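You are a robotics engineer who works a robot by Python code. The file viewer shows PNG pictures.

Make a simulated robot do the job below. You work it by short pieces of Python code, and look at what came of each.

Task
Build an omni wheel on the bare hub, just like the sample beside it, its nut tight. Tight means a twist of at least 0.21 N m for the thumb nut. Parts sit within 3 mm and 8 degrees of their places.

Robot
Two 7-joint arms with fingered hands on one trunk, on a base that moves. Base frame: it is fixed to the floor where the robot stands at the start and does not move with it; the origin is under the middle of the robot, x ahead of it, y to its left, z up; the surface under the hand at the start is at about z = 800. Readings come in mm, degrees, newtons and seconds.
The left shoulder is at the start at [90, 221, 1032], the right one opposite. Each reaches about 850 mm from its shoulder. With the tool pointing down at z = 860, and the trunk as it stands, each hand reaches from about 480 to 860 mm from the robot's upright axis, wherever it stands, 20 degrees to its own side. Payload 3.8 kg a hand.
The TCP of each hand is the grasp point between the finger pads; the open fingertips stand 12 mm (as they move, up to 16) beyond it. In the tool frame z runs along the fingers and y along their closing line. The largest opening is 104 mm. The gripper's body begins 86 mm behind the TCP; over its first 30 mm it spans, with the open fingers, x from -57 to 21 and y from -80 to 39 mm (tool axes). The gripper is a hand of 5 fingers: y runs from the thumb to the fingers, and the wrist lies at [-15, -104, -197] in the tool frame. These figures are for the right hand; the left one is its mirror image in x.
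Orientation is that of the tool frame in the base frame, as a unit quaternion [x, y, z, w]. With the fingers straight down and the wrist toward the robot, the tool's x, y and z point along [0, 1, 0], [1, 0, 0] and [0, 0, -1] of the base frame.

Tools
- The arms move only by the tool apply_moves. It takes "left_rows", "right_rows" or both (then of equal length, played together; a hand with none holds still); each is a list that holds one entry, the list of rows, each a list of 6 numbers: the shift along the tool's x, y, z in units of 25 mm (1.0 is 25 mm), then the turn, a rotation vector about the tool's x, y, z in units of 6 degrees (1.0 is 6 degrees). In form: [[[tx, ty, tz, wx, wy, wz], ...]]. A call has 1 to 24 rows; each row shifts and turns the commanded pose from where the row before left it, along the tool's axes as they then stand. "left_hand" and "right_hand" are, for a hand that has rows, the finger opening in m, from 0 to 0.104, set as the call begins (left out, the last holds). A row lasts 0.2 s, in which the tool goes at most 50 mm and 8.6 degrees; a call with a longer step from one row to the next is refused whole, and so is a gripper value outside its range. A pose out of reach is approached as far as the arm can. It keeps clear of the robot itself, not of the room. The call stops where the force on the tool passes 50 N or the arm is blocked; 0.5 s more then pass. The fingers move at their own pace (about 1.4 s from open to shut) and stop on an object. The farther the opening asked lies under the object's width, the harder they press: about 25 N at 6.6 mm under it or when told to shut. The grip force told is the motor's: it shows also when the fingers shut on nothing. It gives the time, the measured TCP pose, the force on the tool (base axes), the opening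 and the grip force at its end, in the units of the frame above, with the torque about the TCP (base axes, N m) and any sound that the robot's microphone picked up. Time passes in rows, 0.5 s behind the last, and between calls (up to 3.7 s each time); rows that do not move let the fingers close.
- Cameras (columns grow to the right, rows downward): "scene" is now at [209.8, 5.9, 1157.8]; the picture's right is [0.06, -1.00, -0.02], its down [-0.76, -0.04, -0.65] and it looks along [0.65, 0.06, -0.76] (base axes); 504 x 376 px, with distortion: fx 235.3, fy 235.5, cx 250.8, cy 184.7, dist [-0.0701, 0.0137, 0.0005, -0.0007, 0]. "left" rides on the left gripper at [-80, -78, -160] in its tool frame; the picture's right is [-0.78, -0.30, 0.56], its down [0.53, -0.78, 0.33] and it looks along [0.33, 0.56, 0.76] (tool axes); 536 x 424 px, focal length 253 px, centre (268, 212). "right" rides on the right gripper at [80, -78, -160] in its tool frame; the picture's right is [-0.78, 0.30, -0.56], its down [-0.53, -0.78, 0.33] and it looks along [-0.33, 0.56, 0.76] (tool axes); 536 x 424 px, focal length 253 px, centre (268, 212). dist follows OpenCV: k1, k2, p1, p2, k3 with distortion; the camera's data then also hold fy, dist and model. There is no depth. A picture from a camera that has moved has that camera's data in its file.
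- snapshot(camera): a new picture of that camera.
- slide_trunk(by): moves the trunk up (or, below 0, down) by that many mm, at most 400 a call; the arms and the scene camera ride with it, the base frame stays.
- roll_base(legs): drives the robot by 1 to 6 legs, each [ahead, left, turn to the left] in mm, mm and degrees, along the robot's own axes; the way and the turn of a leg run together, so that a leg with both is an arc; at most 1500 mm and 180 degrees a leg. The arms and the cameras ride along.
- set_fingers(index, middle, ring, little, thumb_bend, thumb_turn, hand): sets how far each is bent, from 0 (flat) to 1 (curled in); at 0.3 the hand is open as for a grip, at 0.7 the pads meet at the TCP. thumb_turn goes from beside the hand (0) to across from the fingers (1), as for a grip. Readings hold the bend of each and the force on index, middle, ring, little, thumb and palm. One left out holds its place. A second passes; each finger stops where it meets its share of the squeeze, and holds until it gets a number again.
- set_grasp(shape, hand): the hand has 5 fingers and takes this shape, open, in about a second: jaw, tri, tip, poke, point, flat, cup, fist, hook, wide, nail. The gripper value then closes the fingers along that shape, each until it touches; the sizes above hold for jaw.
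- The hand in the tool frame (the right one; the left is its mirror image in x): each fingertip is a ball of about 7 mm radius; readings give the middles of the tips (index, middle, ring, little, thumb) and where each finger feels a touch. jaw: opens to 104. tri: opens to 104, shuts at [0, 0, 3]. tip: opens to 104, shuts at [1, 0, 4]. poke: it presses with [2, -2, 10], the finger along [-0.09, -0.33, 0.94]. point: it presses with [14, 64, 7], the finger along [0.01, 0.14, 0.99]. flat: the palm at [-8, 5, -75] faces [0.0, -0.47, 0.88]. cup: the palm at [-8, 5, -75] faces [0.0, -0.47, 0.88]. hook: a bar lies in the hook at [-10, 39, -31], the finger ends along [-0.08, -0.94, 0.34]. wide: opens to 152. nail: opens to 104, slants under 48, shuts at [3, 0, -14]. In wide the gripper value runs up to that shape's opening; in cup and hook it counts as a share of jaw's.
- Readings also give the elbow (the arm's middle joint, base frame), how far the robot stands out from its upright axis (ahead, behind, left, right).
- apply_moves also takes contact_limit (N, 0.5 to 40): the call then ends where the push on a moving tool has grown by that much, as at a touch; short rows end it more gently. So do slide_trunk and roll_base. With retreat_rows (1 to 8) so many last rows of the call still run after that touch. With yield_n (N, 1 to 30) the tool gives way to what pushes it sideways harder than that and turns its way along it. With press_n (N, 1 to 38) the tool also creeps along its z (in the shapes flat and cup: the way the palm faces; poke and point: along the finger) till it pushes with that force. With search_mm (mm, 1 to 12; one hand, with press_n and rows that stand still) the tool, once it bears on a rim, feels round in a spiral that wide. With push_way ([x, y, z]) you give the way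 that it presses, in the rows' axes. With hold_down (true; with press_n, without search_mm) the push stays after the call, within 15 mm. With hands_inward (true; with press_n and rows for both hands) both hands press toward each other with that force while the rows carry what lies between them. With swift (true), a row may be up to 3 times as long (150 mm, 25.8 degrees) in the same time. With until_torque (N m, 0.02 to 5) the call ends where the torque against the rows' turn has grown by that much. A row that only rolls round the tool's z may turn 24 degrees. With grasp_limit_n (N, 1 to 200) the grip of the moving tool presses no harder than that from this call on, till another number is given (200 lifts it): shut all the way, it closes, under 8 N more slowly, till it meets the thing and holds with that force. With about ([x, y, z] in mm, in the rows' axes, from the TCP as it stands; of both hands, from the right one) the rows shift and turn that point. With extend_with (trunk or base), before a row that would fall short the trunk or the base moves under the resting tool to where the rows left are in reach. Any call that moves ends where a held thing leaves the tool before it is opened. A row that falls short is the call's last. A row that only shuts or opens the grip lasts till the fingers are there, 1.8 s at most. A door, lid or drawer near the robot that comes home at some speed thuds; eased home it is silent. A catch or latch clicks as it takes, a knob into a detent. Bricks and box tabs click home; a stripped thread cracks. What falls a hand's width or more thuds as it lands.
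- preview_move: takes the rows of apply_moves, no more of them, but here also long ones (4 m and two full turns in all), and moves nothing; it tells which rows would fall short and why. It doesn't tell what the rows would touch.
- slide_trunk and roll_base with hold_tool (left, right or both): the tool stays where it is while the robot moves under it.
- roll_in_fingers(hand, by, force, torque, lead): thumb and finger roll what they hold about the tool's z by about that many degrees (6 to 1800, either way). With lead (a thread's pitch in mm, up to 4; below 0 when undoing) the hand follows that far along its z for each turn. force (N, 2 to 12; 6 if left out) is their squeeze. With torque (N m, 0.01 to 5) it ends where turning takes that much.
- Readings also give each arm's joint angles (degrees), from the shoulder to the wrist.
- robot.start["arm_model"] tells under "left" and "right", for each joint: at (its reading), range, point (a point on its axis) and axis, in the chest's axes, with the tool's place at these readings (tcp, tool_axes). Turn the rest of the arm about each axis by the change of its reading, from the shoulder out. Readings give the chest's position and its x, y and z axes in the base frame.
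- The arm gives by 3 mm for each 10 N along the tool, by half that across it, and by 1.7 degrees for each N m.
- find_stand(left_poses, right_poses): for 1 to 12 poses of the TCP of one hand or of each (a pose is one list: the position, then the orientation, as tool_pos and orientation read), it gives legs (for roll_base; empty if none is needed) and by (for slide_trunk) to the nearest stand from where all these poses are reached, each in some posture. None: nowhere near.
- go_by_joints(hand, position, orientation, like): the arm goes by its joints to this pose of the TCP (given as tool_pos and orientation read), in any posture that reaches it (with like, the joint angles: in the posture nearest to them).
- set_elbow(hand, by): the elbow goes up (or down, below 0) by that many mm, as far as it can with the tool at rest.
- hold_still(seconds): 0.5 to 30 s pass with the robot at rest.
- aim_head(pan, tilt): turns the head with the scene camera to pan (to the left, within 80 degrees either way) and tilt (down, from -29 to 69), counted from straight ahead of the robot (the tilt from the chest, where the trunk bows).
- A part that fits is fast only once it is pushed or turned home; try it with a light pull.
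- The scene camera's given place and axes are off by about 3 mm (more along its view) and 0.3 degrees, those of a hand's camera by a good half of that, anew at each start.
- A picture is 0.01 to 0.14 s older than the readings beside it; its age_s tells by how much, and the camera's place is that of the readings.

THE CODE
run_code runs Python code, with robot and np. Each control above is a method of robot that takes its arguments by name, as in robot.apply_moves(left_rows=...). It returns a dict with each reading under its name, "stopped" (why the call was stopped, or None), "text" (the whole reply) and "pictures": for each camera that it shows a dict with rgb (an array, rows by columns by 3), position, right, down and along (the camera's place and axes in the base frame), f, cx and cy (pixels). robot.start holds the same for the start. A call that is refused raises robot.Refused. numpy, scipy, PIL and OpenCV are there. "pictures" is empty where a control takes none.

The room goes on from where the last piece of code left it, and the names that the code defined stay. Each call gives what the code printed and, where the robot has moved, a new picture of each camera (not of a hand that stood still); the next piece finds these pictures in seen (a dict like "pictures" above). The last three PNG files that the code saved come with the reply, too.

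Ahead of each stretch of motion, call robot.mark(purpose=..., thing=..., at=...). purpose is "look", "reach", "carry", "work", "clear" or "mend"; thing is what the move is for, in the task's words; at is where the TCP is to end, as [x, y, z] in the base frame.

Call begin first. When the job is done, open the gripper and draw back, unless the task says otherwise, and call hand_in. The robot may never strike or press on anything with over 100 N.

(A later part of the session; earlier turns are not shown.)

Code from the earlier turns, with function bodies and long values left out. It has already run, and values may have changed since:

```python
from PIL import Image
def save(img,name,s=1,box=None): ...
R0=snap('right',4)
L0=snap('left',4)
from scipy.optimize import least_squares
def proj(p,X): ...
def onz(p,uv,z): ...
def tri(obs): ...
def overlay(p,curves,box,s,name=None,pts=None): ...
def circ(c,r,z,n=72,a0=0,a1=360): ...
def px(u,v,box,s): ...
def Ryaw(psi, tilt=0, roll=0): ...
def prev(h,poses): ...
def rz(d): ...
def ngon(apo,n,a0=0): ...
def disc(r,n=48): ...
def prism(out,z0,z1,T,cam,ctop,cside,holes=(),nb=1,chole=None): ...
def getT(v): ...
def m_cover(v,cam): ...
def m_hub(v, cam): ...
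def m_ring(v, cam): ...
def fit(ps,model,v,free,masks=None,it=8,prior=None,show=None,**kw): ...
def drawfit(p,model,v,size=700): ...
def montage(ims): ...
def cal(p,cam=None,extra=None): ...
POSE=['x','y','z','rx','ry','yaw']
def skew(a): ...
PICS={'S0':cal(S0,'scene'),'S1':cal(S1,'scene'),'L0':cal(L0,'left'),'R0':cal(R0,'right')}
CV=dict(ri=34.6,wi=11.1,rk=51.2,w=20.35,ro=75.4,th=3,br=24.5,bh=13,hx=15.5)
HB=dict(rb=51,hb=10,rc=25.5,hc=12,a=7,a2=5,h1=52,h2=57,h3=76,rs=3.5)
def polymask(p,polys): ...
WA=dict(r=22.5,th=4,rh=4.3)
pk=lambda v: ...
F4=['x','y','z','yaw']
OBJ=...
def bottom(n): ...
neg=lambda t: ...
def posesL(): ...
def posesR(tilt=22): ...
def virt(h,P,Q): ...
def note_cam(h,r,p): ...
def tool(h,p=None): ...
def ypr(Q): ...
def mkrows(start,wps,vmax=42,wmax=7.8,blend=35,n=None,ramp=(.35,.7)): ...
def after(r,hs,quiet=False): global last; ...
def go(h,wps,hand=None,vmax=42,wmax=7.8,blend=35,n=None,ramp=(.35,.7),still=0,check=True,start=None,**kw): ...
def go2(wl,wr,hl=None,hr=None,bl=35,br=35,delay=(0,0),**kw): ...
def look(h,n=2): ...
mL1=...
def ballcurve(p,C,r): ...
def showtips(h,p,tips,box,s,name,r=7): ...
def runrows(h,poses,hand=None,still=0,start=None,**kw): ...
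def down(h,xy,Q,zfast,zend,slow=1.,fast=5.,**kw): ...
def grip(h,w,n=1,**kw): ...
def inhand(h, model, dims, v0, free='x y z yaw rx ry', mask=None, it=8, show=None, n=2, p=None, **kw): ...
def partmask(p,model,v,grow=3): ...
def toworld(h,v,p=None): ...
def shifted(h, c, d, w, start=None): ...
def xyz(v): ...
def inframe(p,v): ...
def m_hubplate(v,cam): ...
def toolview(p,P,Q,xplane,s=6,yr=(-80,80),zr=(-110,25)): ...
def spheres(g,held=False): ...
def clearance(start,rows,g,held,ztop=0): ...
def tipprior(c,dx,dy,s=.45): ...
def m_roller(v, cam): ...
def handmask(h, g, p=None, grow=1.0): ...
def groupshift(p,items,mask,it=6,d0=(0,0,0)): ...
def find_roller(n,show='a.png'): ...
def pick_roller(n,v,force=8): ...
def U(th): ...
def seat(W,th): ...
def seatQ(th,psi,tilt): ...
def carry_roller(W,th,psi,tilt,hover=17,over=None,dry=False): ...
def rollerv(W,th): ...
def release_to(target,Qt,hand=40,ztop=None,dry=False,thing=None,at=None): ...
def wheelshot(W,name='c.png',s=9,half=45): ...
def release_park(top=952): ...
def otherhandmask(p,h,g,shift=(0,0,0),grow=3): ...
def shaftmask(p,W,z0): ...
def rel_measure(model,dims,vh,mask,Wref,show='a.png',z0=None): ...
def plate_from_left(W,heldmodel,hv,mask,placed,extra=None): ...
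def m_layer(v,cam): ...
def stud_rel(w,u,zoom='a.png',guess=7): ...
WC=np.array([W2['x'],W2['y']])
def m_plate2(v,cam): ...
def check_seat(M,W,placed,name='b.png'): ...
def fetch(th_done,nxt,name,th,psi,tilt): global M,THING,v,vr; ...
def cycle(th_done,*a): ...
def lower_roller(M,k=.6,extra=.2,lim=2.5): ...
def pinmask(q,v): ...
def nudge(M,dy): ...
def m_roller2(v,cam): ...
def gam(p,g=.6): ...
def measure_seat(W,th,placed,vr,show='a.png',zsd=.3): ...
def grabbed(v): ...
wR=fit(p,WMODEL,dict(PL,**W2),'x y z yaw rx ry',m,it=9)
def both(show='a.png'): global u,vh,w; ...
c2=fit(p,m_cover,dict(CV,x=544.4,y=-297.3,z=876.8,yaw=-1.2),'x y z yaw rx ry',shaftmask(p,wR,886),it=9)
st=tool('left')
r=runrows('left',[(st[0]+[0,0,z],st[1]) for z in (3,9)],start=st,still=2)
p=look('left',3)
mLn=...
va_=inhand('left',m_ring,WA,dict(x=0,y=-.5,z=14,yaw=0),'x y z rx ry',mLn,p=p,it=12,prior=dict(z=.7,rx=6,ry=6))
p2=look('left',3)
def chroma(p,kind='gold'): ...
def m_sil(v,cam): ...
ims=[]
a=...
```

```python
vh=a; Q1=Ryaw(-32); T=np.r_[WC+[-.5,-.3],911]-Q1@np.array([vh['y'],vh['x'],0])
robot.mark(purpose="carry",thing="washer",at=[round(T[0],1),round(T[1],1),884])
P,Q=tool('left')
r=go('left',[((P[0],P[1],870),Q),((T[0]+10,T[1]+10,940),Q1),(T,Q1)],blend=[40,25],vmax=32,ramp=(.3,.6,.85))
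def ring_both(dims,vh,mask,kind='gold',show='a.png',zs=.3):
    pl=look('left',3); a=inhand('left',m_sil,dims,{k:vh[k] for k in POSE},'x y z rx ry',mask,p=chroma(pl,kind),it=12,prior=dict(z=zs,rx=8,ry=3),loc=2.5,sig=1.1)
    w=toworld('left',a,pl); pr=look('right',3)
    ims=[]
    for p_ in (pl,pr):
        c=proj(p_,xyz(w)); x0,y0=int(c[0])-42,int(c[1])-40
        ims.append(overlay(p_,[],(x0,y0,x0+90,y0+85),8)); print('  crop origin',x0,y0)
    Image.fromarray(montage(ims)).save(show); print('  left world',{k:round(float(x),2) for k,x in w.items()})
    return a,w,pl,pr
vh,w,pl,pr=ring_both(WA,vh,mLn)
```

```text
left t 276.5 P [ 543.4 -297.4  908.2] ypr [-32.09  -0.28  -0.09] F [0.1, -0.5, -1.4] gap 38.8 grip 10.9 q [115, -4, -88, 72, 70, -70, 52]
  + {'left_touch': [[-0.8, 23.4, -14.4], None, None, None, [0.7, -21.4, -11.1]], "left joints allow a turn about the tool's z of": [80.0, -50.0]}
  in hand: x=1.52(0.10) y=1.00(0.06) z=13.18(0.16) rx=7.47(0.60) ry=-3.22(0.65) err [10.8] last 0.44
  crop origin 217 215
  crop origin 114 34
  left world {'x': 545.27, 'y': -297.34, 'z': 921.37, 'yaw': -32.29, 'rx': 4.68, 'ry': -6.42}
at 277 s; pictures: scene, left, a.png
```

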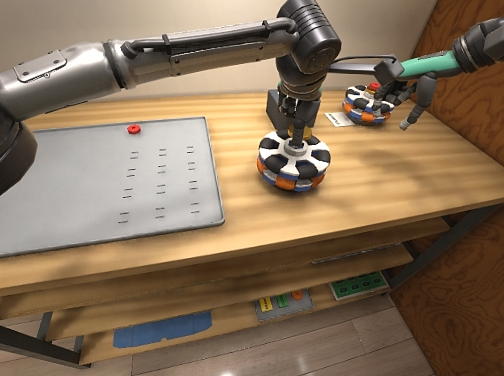

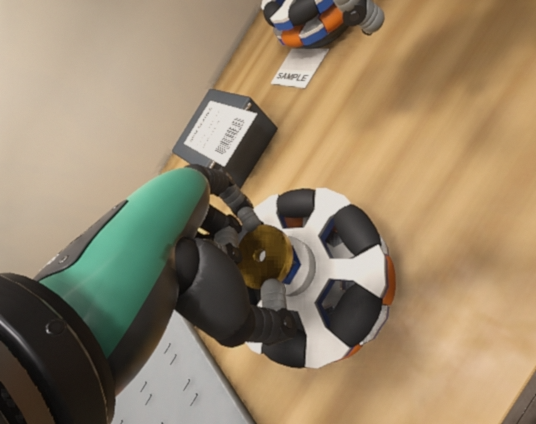

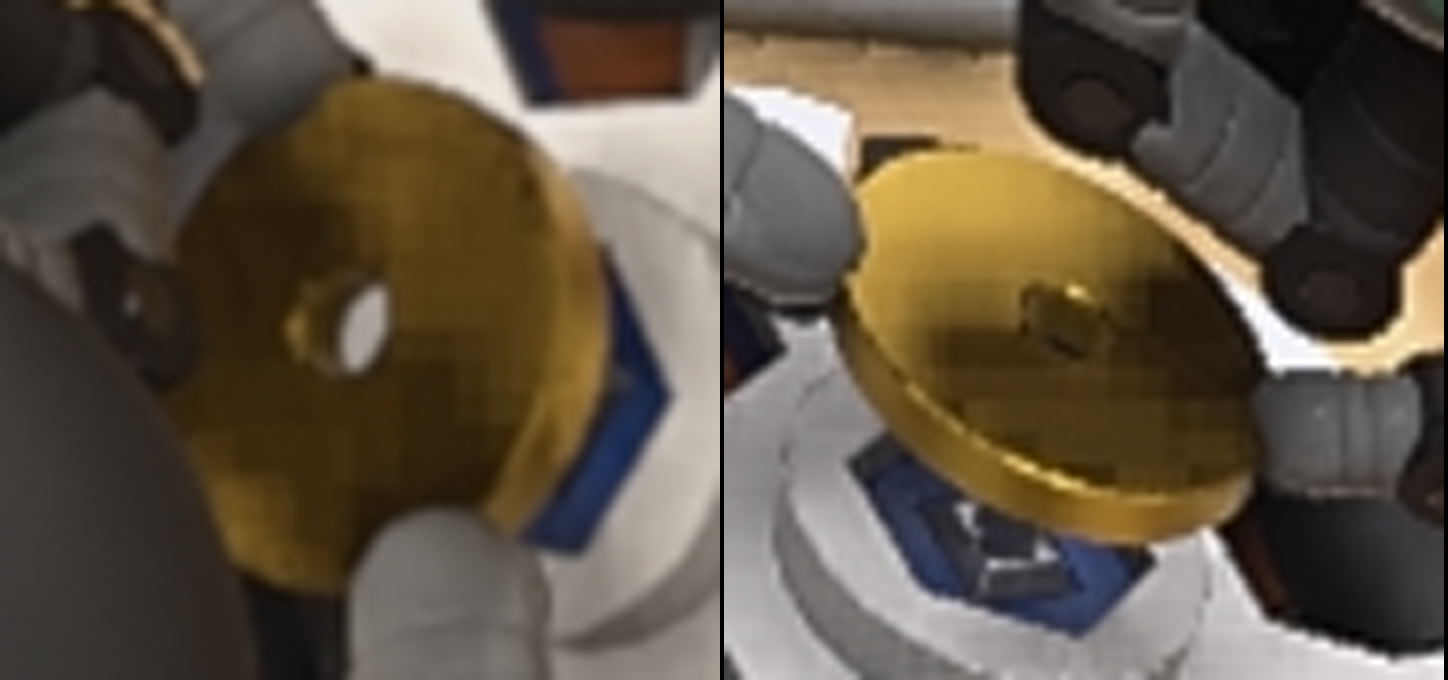

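```python
def m_top(v,cam):
    g=m_hub(dict(HB,x=v['x'],y=v['y'],z=v['z']-HB['h3'],yaw=-2.4),cam); return g[-1-len([1 for k,P in g if k>=10]):]
sv=fit(PICS['R8'],m_top,dict(x=544.6,y=-297.3,z=907.3,yaw=0),'x y z',it=9,prior=dict(z=.3),loc=2); print('stud R8',sv['_txt'])
print('stud ray',onz(PICS['R8'],px(619,250,(50,45),6),907.3))
def tie(pl,pr,heldmask_l,heldmask_r):
    cl=fit(pl,m_cover,dict(CV,x=544.4,y=-297.1,z=877,yaw=-1.2),'x y z yaw',heldmask_l,it=10)
    cr=fit(pr,m_cover,dict(CV,**{k:c2[k] for k in F4}),'x y z yaw',heldmask_r,it=5); print('  cover L',cl['_txt'],'\n  cover R',cr['_txt'])
    R=rz(c2['yaw']-cl['yaw']); ql=dict(pl); ql['position']=xyz(c2)+R@(pl['position']-xyz(cl))
    for k in ('right','down','along'): ql[k]=R@pl[k]
    qr=dict(pr); qr['position']=pr['position']+(xyz(c2)-xyz(cr))*.5
    return ql,qr,xyz(c2)-xyz(cl)
def chroma_img(p,kind): return dict(p,rgb=chroma(p,kind)['raw']['rgb'])
wv=dict(WA,**w)
mlr=polymask(R0,[[(60,0),(60,40),(100,72),(127,74),(132,62),(128,48),(100,30),(100,0)],[(148,0),(150,55),(178,68),(182,78),(178,98),(215,110),(250,70),(270,0)]])
ql,qr,sh=tie(pl,pr,mLn*partmask(pl,m_ring,wv,4),mlr*partmask(pr,m_ring,wv,5)*shaftmask(pr,wR,886))
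mr=polymask(R0,[[(60,0),(60,40),(100,72),(128,73),(133,64),(131,50),(100,30),(100,0)],[(148,0),(150,57),(178,68),(182,78),(179,96),(215,110),(250,70),(270,0)],[(127,40),(185,40),(200,75),(182,76),(168,61),(150,51),(135,52)]])
wj=fit([chroma_img(ql,'gold'),chroma_img(qr,'gold')],m_sil,dict(wv,x=w['x']+sh[0],y=w['y']+sh[1],z=w['z']+sh[2]),'x y z rx ry',[mLn,mr],it=14,loc=2.5,sig=1.0); print(wj['_txt'])
Image.fromarray(montage([drawfit(ql,m_ring,wj,650),drawfit(qr,m_ring,wj,700)])).save('a.png')
print('hole top by triangulation',tri([(ql,px(342,322,(217,215),8)),(qr,px(1066-724,320,(114,34),8))]))
R,t=getT(wj); print('hole bottom',t-R[:,2]*WA['th'])
```

```text
stud R8 x=543.90(0.22) y=-298.13(0.27) z=907.34(0.29) err [18.4] last 0.03
stud ray [ 544.17891092 -297.5581402   907.3       ]
  cover L x=544.92(0.03) y=-296.65(0.02) z=875.98(0.06) yaw=-1.11(0.02) err [11.3] last 0.04 
  cover R x=544.61(0.06) y=-297.01(0.07) z=876.73(0.11) yaw=-1.21(0.04) err [14.3] last 0.03
x=544.66(0.08) y=-297.56(0.05) z=923.02(0.09) rx=0.14(0.26) ry=-4.25(0.33) err [12.5, 11.0] last 0.18
hole top by triangulation (array([ 543.37883874, -298.39794359,  924.20976031]), [array([0.02, 0.01]), array([ 0.02, -0.01])])
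hole bottom [ 545.17758099 -297.54073263  916.0727667 ]
at 277 s; pictures: a.png
```

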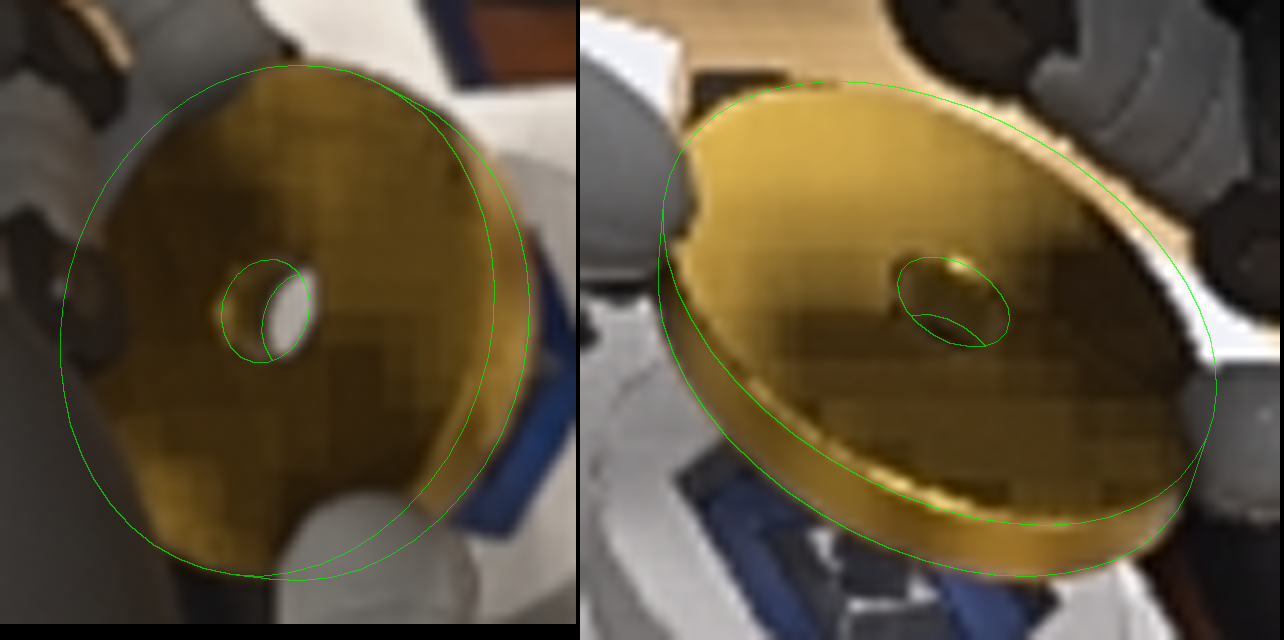

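```python
def ringfit(obs,v0,r,th,ch=.5,tiltsd=10):
    a=np.linspace(0,2*np.pi,721)
    def res(x):
        v=dict(x=x[0],y=x[1],z=x[2],rx=x[3],ry=x[4],yaw=0); R,t=getT(v); out=[]
        for p,kind,pts in obs:
            if kind=='c': out+=list((proj(p,t)-pts[0])*2); continue
            rr,z={'t':(r-ch*.4,-ch*.4),'b':(r-ch*.4,-th+ch*.4)}[kind]
            uv=proj(p,np.c_[rr*np.cos(a),rr*np.sin(a),np.full(len(a),z)]@R.T+t); c=uv.mean(0)
            for q in pts:
                d=np.linalg.norm(uv-q,axis=1); i=min(d.argmin(),719); tg=uv[i+1]-uv[i]; tg/=np.linalg.norm(tg); out.append(tg[0]*(q-uv[i])[1]-tg[1]*(q-uv[i])[0])
        return np.r_[out,x[3]/tiltsd*.4,x[4]/tiltsd*.4]
    s=least_squares(res,[v0['x'],v0['y'],v0['z'],v0.get('rx',0),v0.get('ry',0)],diff_step=None,loss='soft_l1',f_scale=.5)
    print('rms',np.sqrt(np.mean(s.fun**2)).round(2),'sd',np.round(.4*np.sqrt(np.diag(np.linalg.inv(s.jac.T@s.jac))),2),np.round(s.x,2))
    return dict(zip(['x','y','z','rx','ry'],s.x),yaw=0)
Lp=lambda l:[px(u,v,(217,215),8) for u,v in l]; Rp=lambda l:[px(u-724,v,(114,34),8) for u,v in l]
obs=[(ql,'t',Lp([(200,215),(235,155),(385,77),(450,92),(530,165),(555,250),(556,330),(542,410),(505,490),(300,593),(235,570)])),(ql,'b',Lp([(575,205),(603,290),(607,350),(585,440),(540,520)])),(ql,'c',Lp([(342,322)])),
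     (qr,'t',Rp([(870,175),(930,152),(1000,150),(1060,165),(1130,205),(1200,265),(1245,330),(850,290),(880,355),(940,420),(1020,470),(1100,495),(1170,497),(1235,470)])),(qr,'b',Rp([(835,320),(870,395),(950,480),(1040,527),(1120,545),(1190,532)])),(qr,'c',Rp([(1066,320)]))]
wj=dict(WA,**ringfit(obs,wj,22.85,6.5))
Image.fromarray(montage([drawfit(ql,m_ring,wj,650),drawfit(qr,m_ring,wj,700)])).save('a.png')
R,t=getT(wj); print('hole bottom',t-R[:,2]*6.5)
```

```text
rms 0.66 sd [0.21 0.17 0.29 0.59 0.59] [ 5.4355e+02 -2.9824e+02  9.2364e+02  7.2000e-01  7.0000e-01]
hole bottom [ 543.47232313 -298.1555033   917.14068844]
at 277 s; pictures: a.png
```

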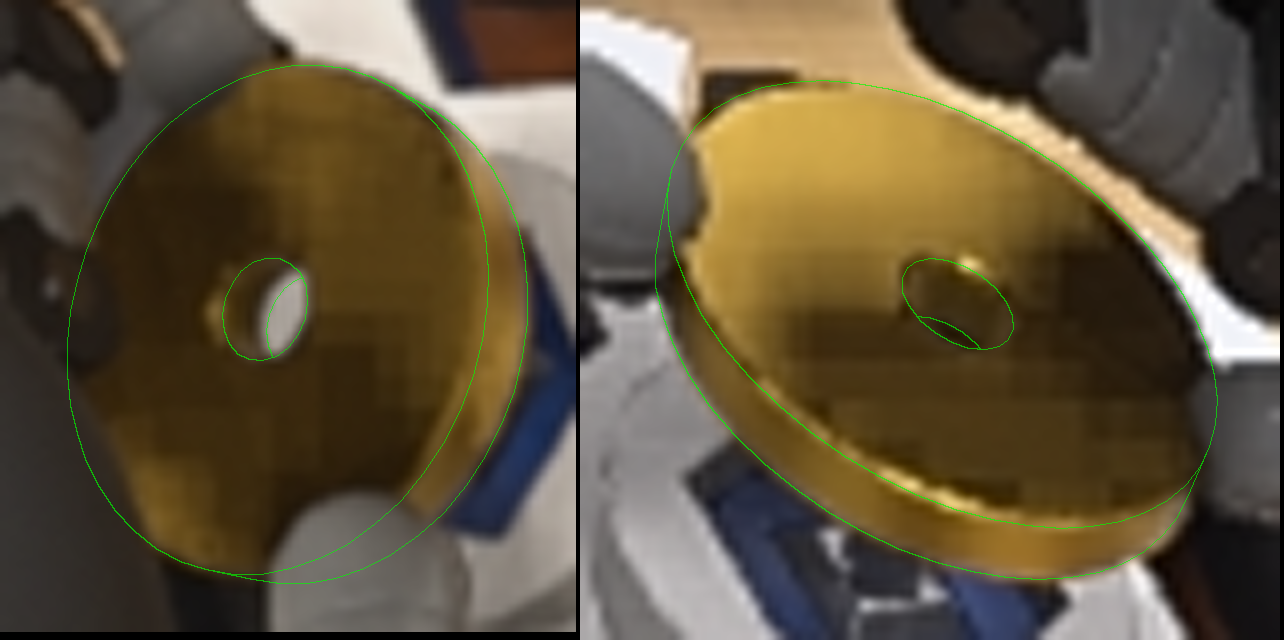

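```python
st=tool('left'); P1=st[0]+[.3,.2,0]
zs=[2,5,7.5,9,10.5,12,14,17,20,22.5,24,25.2,26.2,27.2]
r=runrows('left',[(P1-[0,0,z],st[1]) for z in zs],start=st,contact_limit=3)
pl=look('left',3); pr=look('right',3)
Image.fromarray(montage([overlay(pl,[],(217,215,307,300),8),overlay(pr,[],(105,55,195,140),8)])).save('a.png')
```

```text
left t 278.8 P [ 544.3 -298.5  897.6] ypr [-32.12  -0.22  -0.04] F [-0.7, 0.2, -0.4] gap 40.8 grip 10.3 q [115, -4, -90, 72, 70, -69, 53]
STOPPED stopped in row 9 (left hand): the force on the tool changed by as much as was asked; the commanded pose now lies on the row's line, as far along as the tool got
  + {'left_touch': [[-1.6, 23.1, -14.3], None, None, None, [-1.4, -21.4, -13.2]], "left joints allow a turn about the tool's z of": [80.0, -50.0], 'stopped in row 9 (left hand)': "the force on the tool changed by as much as was asked; the commanded pose now lies on the row's line, as far along as the tool got"}
at 279 s; pictures: scene, left, a.png
```

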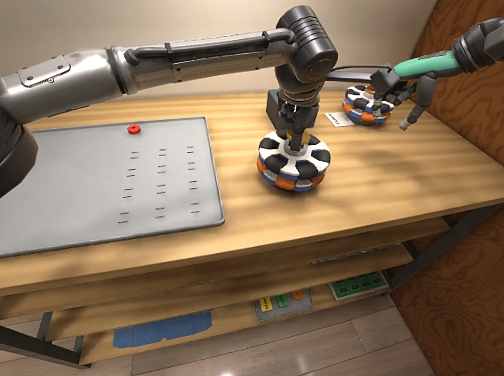

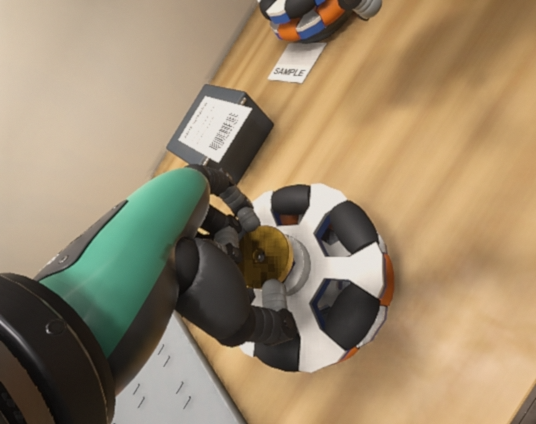

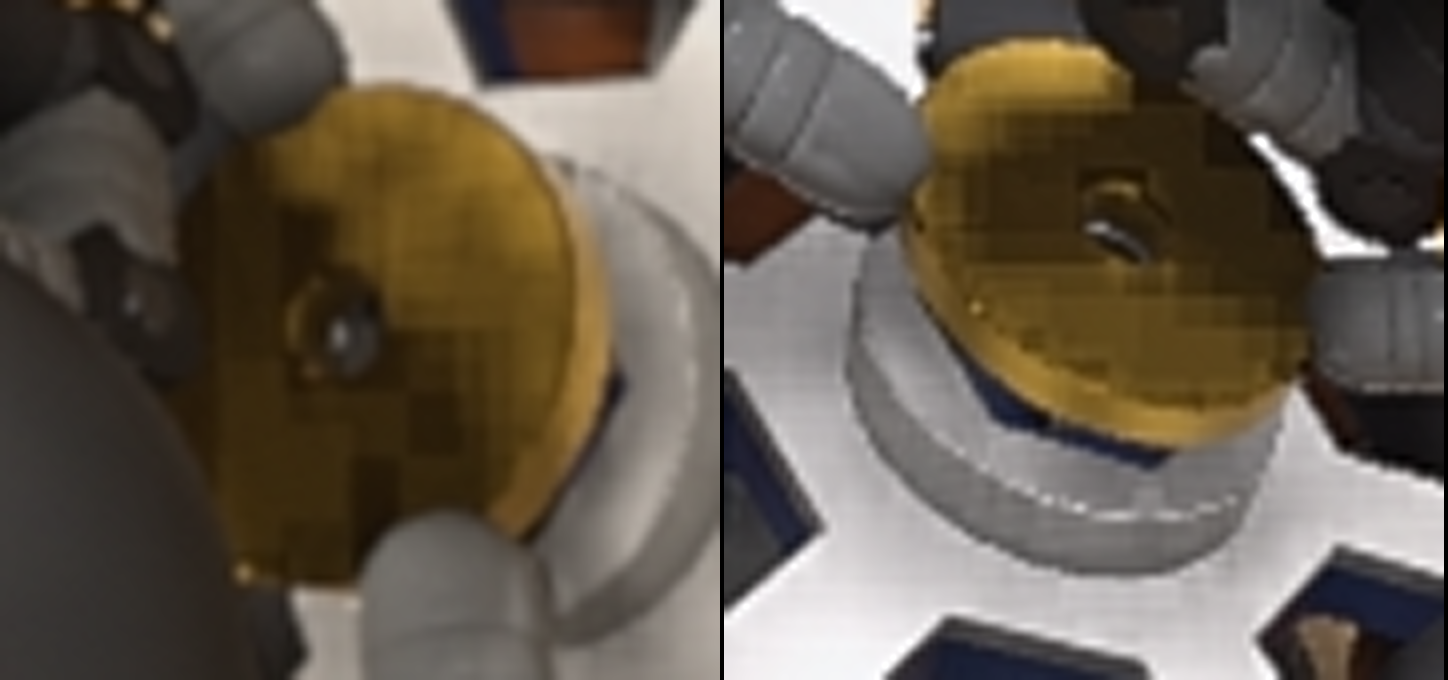

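```python
wv=dict(WA,x=544.5,y=-298,z=912,yaw=0)
ql,qr,sh=tie(pl,pr,mLn*partmask(pl,m_ring,dict(wv,z=911),5),polymask(R0,[[(60,0),(60,50),(100,86),(128,86),(135,75),(128,60),(100,40),(100,0)],[(148,0),(150,66),(178,80),(178,110),(215,122),(250,80),(270,0)]])*partmask(pr,m_ring,wv,6))
Lp=lambda l:[px(u,v,(217,215),8) for u,v in l]; Rp=lambda l:[px(u-724,v,(105,55),8) for u,v in l]
obs=[(ql,'t',Lp([(212,170),(180,225),(385,86),(450,93),(520,135),(562,205),(575,290),(563,380),(530,460),(492,510),(300,590),(245,575)])),(ql,'b',Lp([(580,195),(607,270),(608,350),(585,440),(535,525)])),(ql,'c',Lp([(338,325)])),
     (qr,'t',Rp([(935,90),(985,52),(1050,38),(1110,48),(1245,130),(1295,200),(1315,250),(925,235),(965,305),(1040,368),(1130,405),(1200,411),(1270,385)])),(qr,'b',Rp([(903,230),(930,305),(1000,385),(1090,437),(1180,450),(1250,430)])),(qr,'c',Rp([(1125,220)]))]
wj=dict(WA,**ringfit(obs,wv,22.4,6.3))
R,t=getT(wj); print('hole bottom',t-R[:,2]*6.3,'hole mid',t-R[:,2]*3)
print('stud by left ray',onz(ql,px(347,337,(217,215),8),907.3))
S_=np.array([544.1,-297.7,907.3])
Image.fromarray(montage([overlay(ql,[circ(S_,3.5,907.3),np.c_[disc(4.7)[list(range(48))+[0]],np.zeros(49)]@R.T+t,np.c_[disc(22.4)[list(range(48))+[0]],np.zeros(49)]@R.T+t],(217,215,307,300),8),overlay(qr,[circ(S_,3.5,907.3),np.c_[disc(4.7)[list(range(48))+[0]],np.zeros(49)]@R.T+t,np.c_[disc(22.4)[list(range(48))+[0]],np.zeros(49)]@R.T+t],(105,55,195,140),8)])).save('a.png')
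```

```text
cover L x=544.96(0.02) y=-297.23(0.02) z=876.53(0.05) yaw=-1.08(0.02) err [10.7] last 0.01 
  cover R x=544.52(0.06) y=-296.98(0.07) z=876.86(0.11) yaw=-1.24(0.04) err [14.6] last 0.01
rms 0.87 sd [0.25 0.21 0.36 0.8  0.67] [ 543.3  -299.34  913.94    7.88   -4.98]
hole bottom [ 543.84256716 -298.47928091  907.72655664] hole mid [ 543.55678    -298.93096268  910.98298249]
stud by left ray [ 547.22582436 -297.02657909  907.3       ]
at 279 s; pictures: a.png
```

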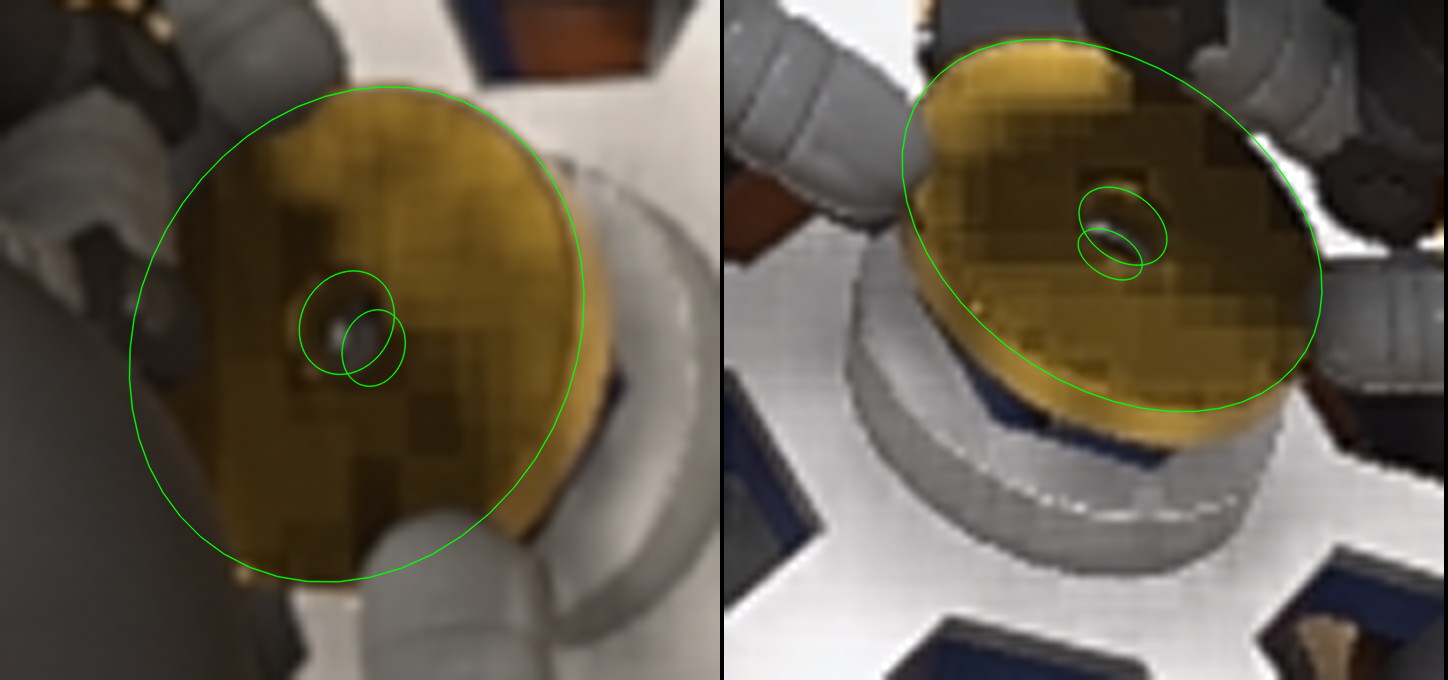

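```python
st=tool('left'); P1=st[0]+[1.0,1.35,0]
zs=[0,1,2.2,3.5,5,7,9.5,12,14,15.5,16.7,17.7,18.7]
r=runrows('left',[(P1-[0,0,z],st[1]) for z in zs],start=st,contact_limit=3.5)
pl=look('left',3); pr=look('right',3)
Image.fromarray(montage([overlay(pl,[],(217,215,307,300),8),overlay(pr,[],(105,60,195,145),8)])).save('a.png')
```

```text
left t 281.8 P [ 544.7 -298.2  883.3] ypr [-32.09  -0.21  -0.17] F [-0.8, 1.7, -0.7] gap 40.8 grip 10.0 q [113, -4, -90, 72, 68, -68, 54]
STOPPED stopped in row 12 (left hand): the force on the tool changed by as much as was asked; the commanded pose now lies on the row's line, as far along as the tool got
  + {'left_touch': [[-1.7, 23.6, -13.6], None, None, None, [-0.4, -22.4, -13.2]], "left joints allow a turn about the tool's z of": [80.0, -50.0], 'stopped in row 12 (left hand)': "the force on the tool changed by as much as was asked; the commanded pose now lies on the row's line, as far along as the tool got"}
at 282 s; pictures: scene, left, a.png
```

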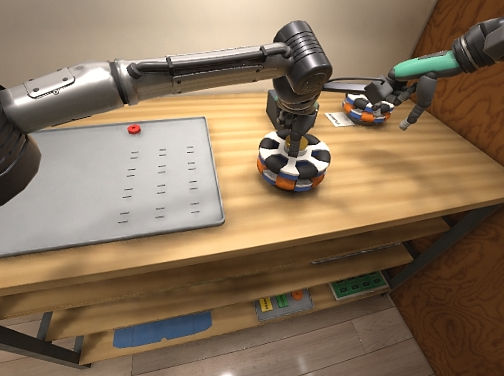

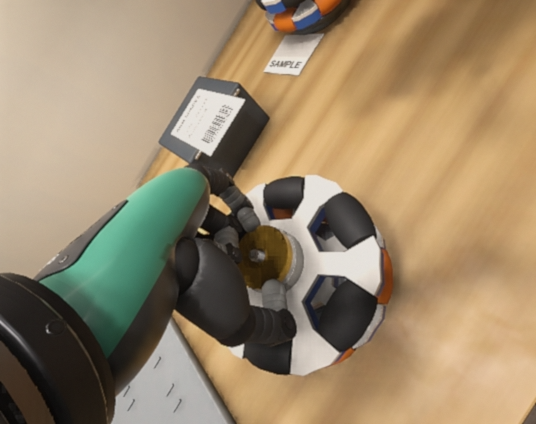

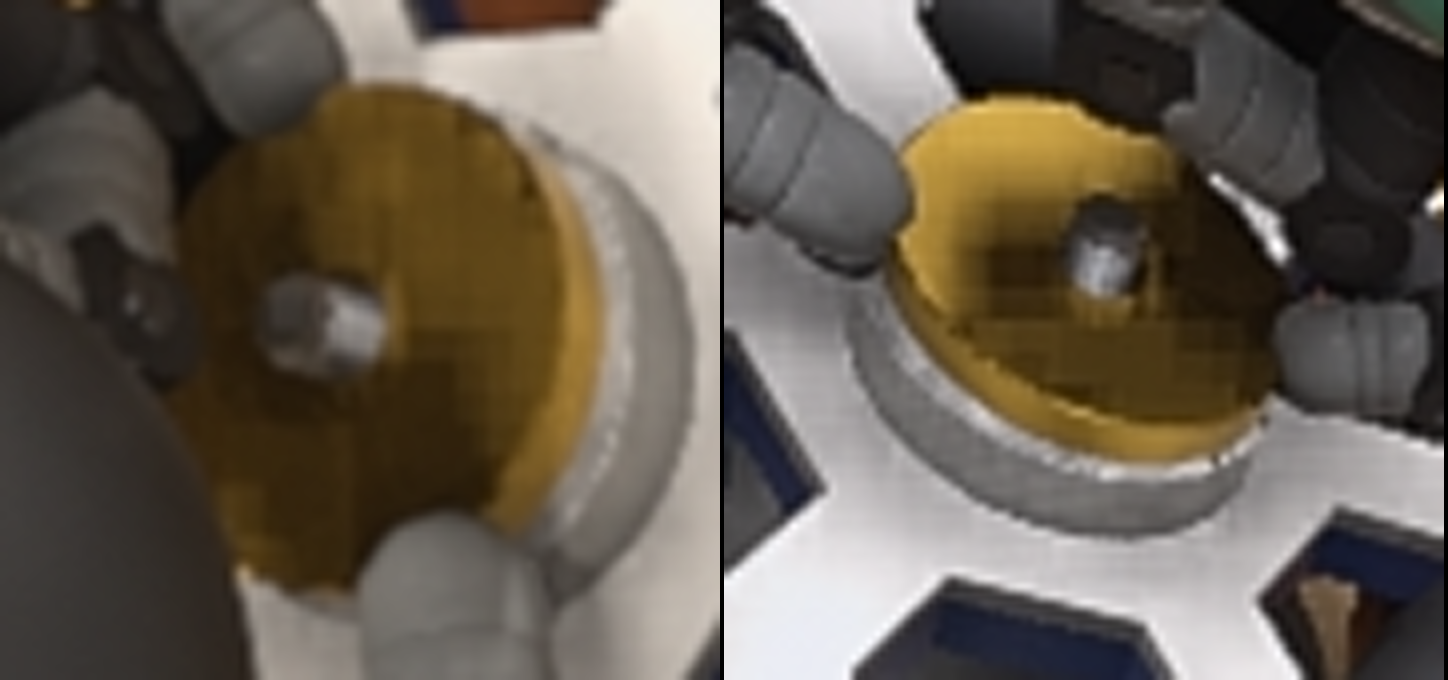

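```python
def m_nut(v,cam): return prism(ngon(v['ap'],8),-v['th'],0,getT(v),cam,1,2,[disc(v['rh'],20)],8,11)
NV=OBJ['nut']['v']; best=[]
p5=cal(PICS['R5'])
for y0 in (0,15,30):
    v=fit(p5,m_nut,dict(ap=14.8,th=12,rh=3.6,x=NV['x']-1,y=NV['y']+1,z=816.5,yaw=y0),'x y yaw ap th rh',it=10); print(v['_txt']); best.append(v)
vn=min(best,key=lambda v:v['_e'][0]); Image.fromarray(drawfit(p5,m_nut,vn,600)).save('a.png')
for y in (-45,-30,-10,5):
    print(y,prev('left',[((545,-297,935),Ryaw(-32)),((NV['x'],NV['y'],880),Ryaw(y)),((NV['x'],NV['y'],815),Ryaw(y))])['text'].split('\n')[0][:150])
for y in (25,10,-100,-115):
    print('hub',y,prev('left',[((544,-297.5,930),Ryaw(-32)),((544,-297.5,925),Ryaw(y)),((544,-297.5,908),Ryaw(y))])['text'].split('\n')[0][:150])
```

```text
x=790.61(0.17) y=50.16(0.10) yaw=5.19(0.66) ap=15.34(0.10) th=14.04(0.31) rh=4.18(0.23) err [13.5] last 0.14
x=790.37(0.16) y=50.25(0.10) yaw=12.72(0.50) ap=15.50(0.08) th=13.50(0.23) rh=4.03(0.25) err [13.1] last 0.08
x=790.61(0.19) y=50.42(0.10) yaw=23.78(0.66) ap=15.16(0.10) th=14.06(0.24) rh=4.29(0.24) err [13.7] last 1.11
-45 left hand would fall short: row 2, 3 (row 2: the arm is stretched; short by 13.0 mm and 0.0 degrees; the last pose is in reach with the trunk moved by
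-30 every row is in reach
-10 every row is in reach
5 every row is in reach
hub 25 left hand would fall short: row 2, 3 (row 2: joint 2 at its end (1 is at the shoulder); short by 1.0 mm and 7.0 degrees; no clear posture reaches the 
hub 10 every row is in reach
hub -100 every row is in reach
hub -115 every row is in reach
at 282 s; pictures: scene, a.png
```

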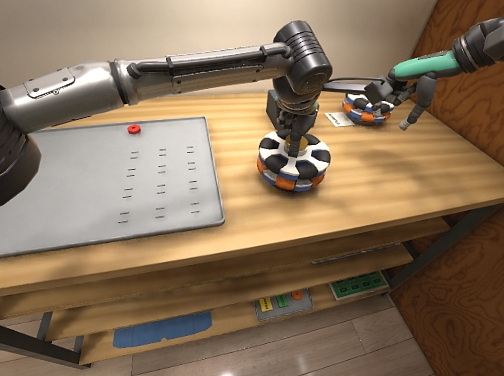

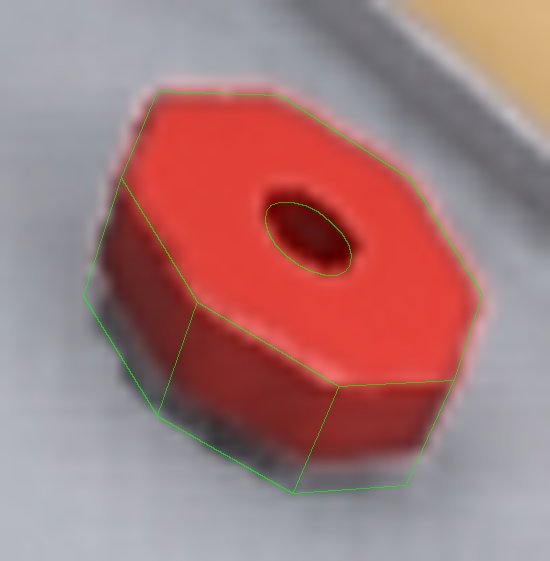

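```python
robot.mark(purpose="reach",thing="thumb nut",at=[791,49.2,817])
st=tool('left'); P,Q=st; Qn=Ryaw(-31)
rows=[[0.]*6]*2+mkrows(st,[((P[0],P[1],945),Q),((NV['x']-15,NV['y']-15,885),Qn),((NV['x'],NV['y'],845),Qn)],blend=[20,35],vmax=42,ramp=(.2,.6)); print(len(rows))
pv=robot.preview_move(left_rows=[rows])['text']; assert 'every row' in pv,pv
r=after(robot.apply_moves(left_rows=[rows],left_hand=0.056),['left'])
r=robot.set_grasp(shape='tip',hand='left'); last=r
pr=look('right',3); PICS['R10']=pr; save(pr['rgb'],'b.png',9,(105,62,195,140))
p=look('left',3)
def m_nsil(v,cam): return [(1,P) for k,P in m_nut(v,cam)]
vn=fit(p,m_nut,dict(ap=15.3,th=11.5,rh=4,x=NV['x']-1,y=NV['y']+1,z=816,yaw=14),'x y z yaw',mL1,it=12,prior=dict(z=1.5)); print(vn['_txt'])
vn2=fit(chroma_img(p,'red'),m_nsil,vn,'x y yaw ap th',mL1,it=9,sig=1.1,loc=2.5); print(vn2['_txt'])
Image.fromarray(montage([drawfit(p,m_nut,vn,600),drawfit(p,m_nut,vn2,600)])).save('a.png')
```

```text
17
left t 286.4 P [791.   50.4 847.8] ypr [-3.124e+01  3.500e-01 -2.000e-02] F [-0.7, -0.3, 0.3] gap 55.9 grip 0.0 q [103, 17, -75, 32, 86, -58, -15]
  + {"left joints allow a turn about the tool's z of": [0.0, -60.0]}
x=789.38(0.11) y=49.64(0.06) z=817.48(0.19) yaw=12.78(0.38) err [9.6] last 0.28
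x=789.49(0.04) y=49.65(0.03) yaw=13.79(0.23) ap=15.19(0.02) th=9.55(0.16) err [8.1] last 0.34
at 290 s; pictures: scene, left, b.png, a.png
```

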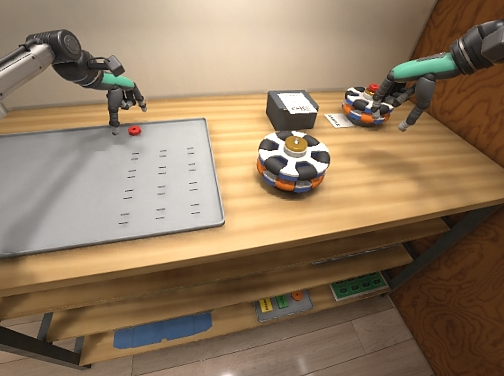

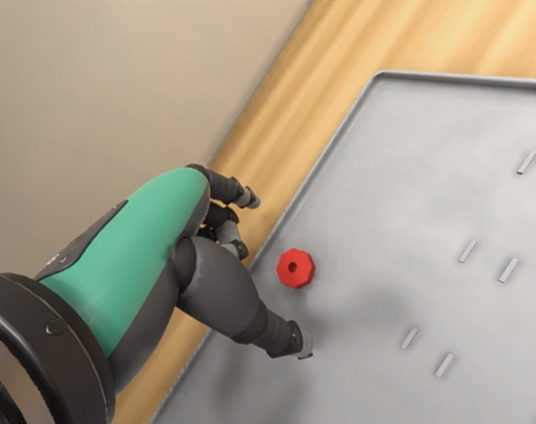

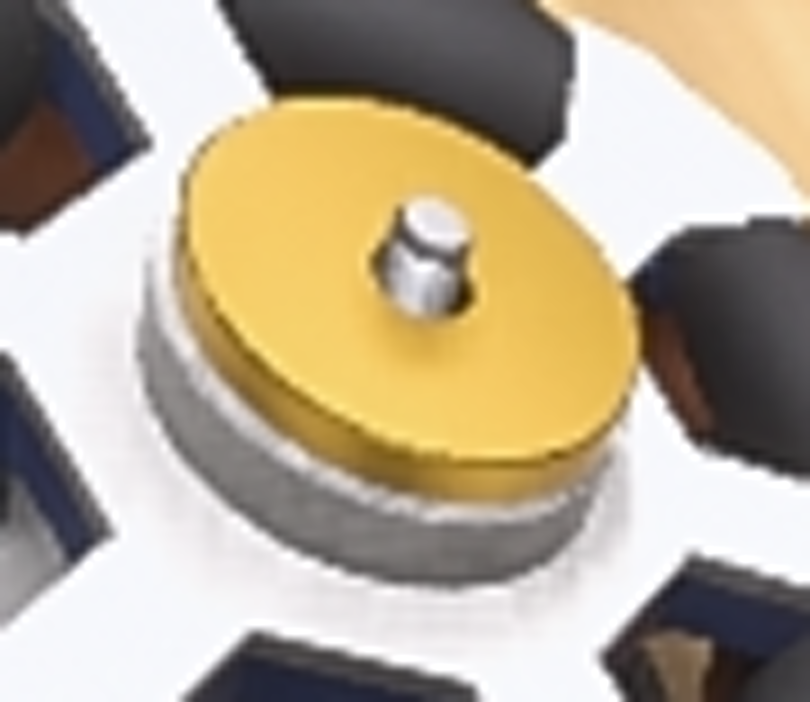

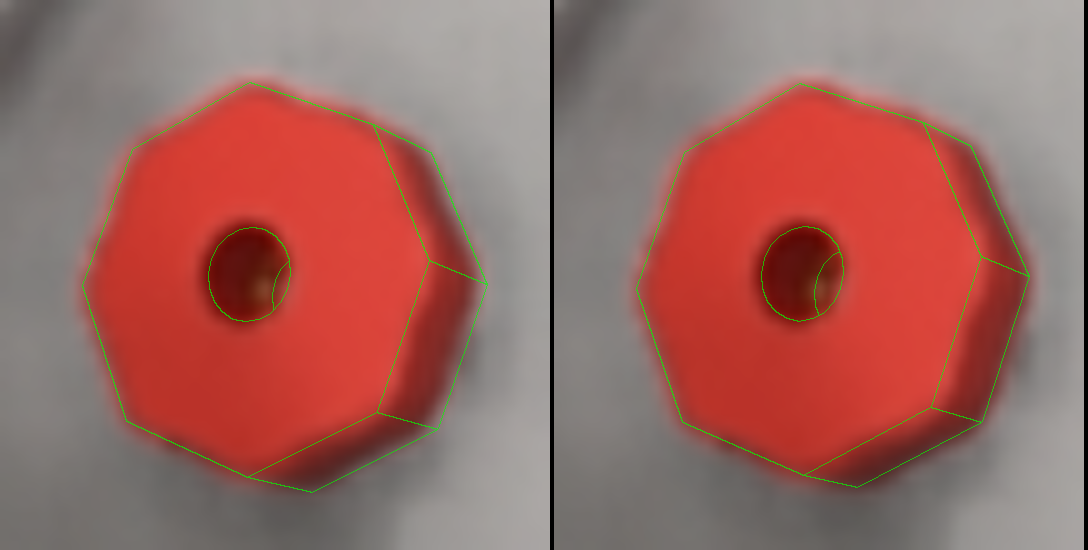

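```python
print('rim',onz(p,(262,250),809),onz(p,(300,190),809))
Qn=Ryaw(-31.3); xy=np.array([789.5,49.6])-(Qn@np.array([-0.2,-0.3,0]))[:2]
r=down('left',xy,Qn,820.5,813.5,fast=3.2,hand=40,contact_limit=2.5); print(r['left_finger forces'])
mLt=polymask(L0,[[(0,424),(0,250),(190,160),(243,180),(268,210),(277,232),(268,243),(252,238),(246,255),(250,272),(266,286),(290,282),(303,296),(296,322),(250,342),(180,312),(120,390),(110,424)]])
p=look('left',3); NT=dict(ap=15.2,th=10,rh=4)
v0=inhand('left',m_nut,NT,dict(x=0,y=0,z=0,yaw=0),'x y z yaw',mLt,p=p,it=10,prior=dict(z=1.5),show='a.png')
```

```text
rim [832.52301879  55.29546788 809.        ] [830.30743815 -14.28215968 809.        ]
left t 296.6 P [789.2  50.6 815.1] ypr [-3.117e+01 -2.000e-02 -1.900e-01] F [-1.0, -0.1, 0.9] gap 39.9 grip 0.0 q [102, 16, -80, 31, 89, -55, -16]
STOPPED stopped in row 16 (left hand): the force on the tool changed by as much as was asked; the commanded pose now lies on the row's line, as far along as the tool got
  + {'left_touch': [[-3.4, 29.3, 11.9], None, None, None, None], "left joints allow a turn about the tool's z of": [0.0, -70.0], 'stopped in row 16 (left hand)': "the force on the tool changed by as much as was asked; the commanded pose now lies on the row's line, as far along as the tool got"}
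[1.2, 0.1, 0.0, 0.1, 0.0, 0.0]
  in hand: x=-2.73(0.08) y=-2.23(0.12) z=2.97(0.21) yaw=1.11(0.51) err [8.8] last 0.20
at 297 s; pictures: scene, left, a.png
```

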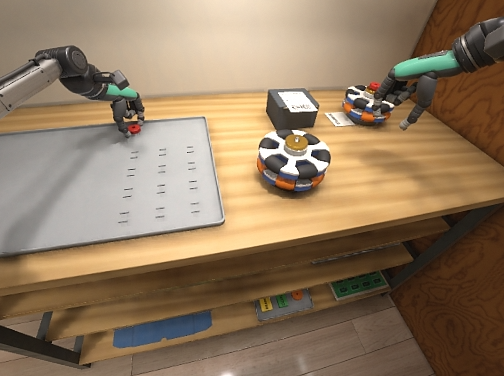

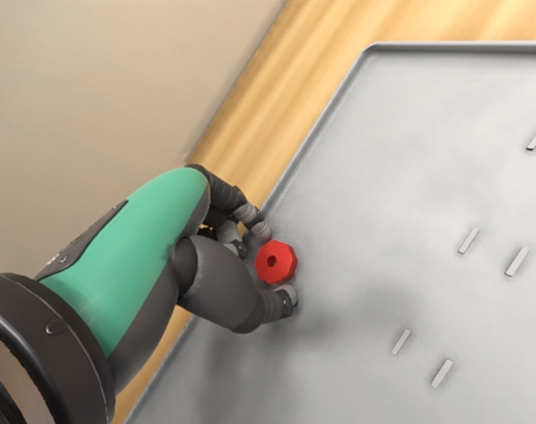

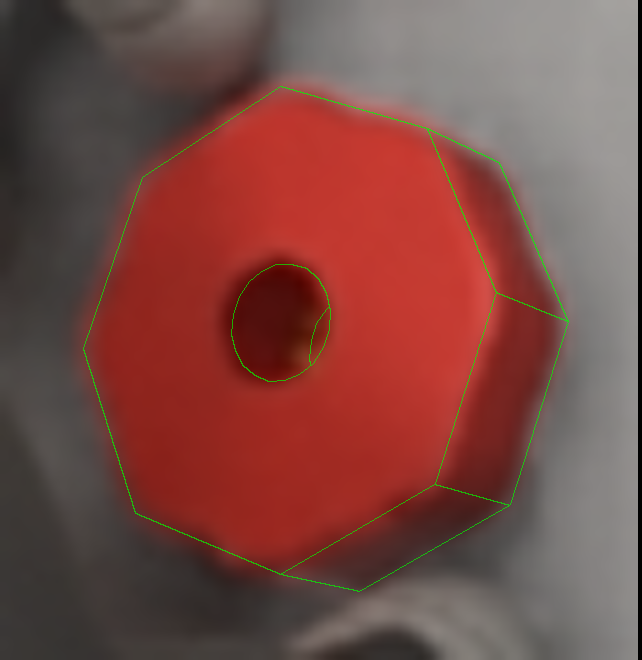

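```python
st=tool('left'); P1=st[0]+st[1]@np.array([-1.5,-1.8,-1.0])
r=runrows('left',[(P1,st[1])],start=st)
p=look('left',2); v0=inhand('left',m_nut,NT,dict(x=-.5,y=-.3,z=1.5,yaw=1),'x y z yaw',mLt,p=p,it=8,prior=dict(z=.2))
assert abs(v0['y'])<1.3
r=grip('left',15,n=3,grasp_limit_n=9)
mLt2=polymask(L0,[[(0,424),(0,250),(190,160),(243,180),(268,212),(277,236),(270,246),(254,243),(246,255),(250,272),(263,280),(287,276),(299,290),(293,316),(250,342),(180,312),(120,390),(110,424)]])
p=look('left',3); vh=inhand('left',m_nut,NT,dict(x=0,y=v0['y'],z=1.5,yaw=1),'x y z yaw',mLt2,p=p,it=8,prior=dict(z=.2),show='a.png')
```

```text
left t 297.3 P [788.3  48.8 815.8] ypr [-31.3   -0.08  -0.05] F [0.0, 0.1, 0.7] gap 41.1 grip 0.1 q [102, 18, -80, 34, 89, -55, -14]
  + {"left joints allow a turn about the tool's z of": [0.0, -70.0]}
  in hand: x=0.18(0.09) y=-0.85(0.07) z=1.65(0.15) yaw=-0.10(0.53) err [8.6] last 0.19
left t 298.8 P [788.5  48.6 815.5] ypr [-31.31  -0.08  -0.11] F [-0.1, 0.2, -0.3] gap 29.0 grip 8.8 q [102, 18, -80, 34, 89, -55, -14]
  + {'left_mean force': [0.09, -0.17, -0.12], 'left_touch': [[-0.2, 14.8, 2.5], None, None, None, [-0.9, -15.0, 2.7]], 'right_mean force': [0.01, -0.1, -0.08], "left joints allow a turn about the tool's z of": [0.0, -70.0]}
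  tips [0.2, 19.6, 2.3] [8.8, -3.2, -56.2] [-0.4, -20.7, 2.1] ff [7.2, 0.0, 0.0, 0.1, 7.2, 0.1]
  in hand: x=0.51(0.11) y=-0.15(0.09) z=1.84(0.16) yaw=-0.42(0.48) err [9.6] last 0.13
at 299 s; pictures: scene, left, a.png
```

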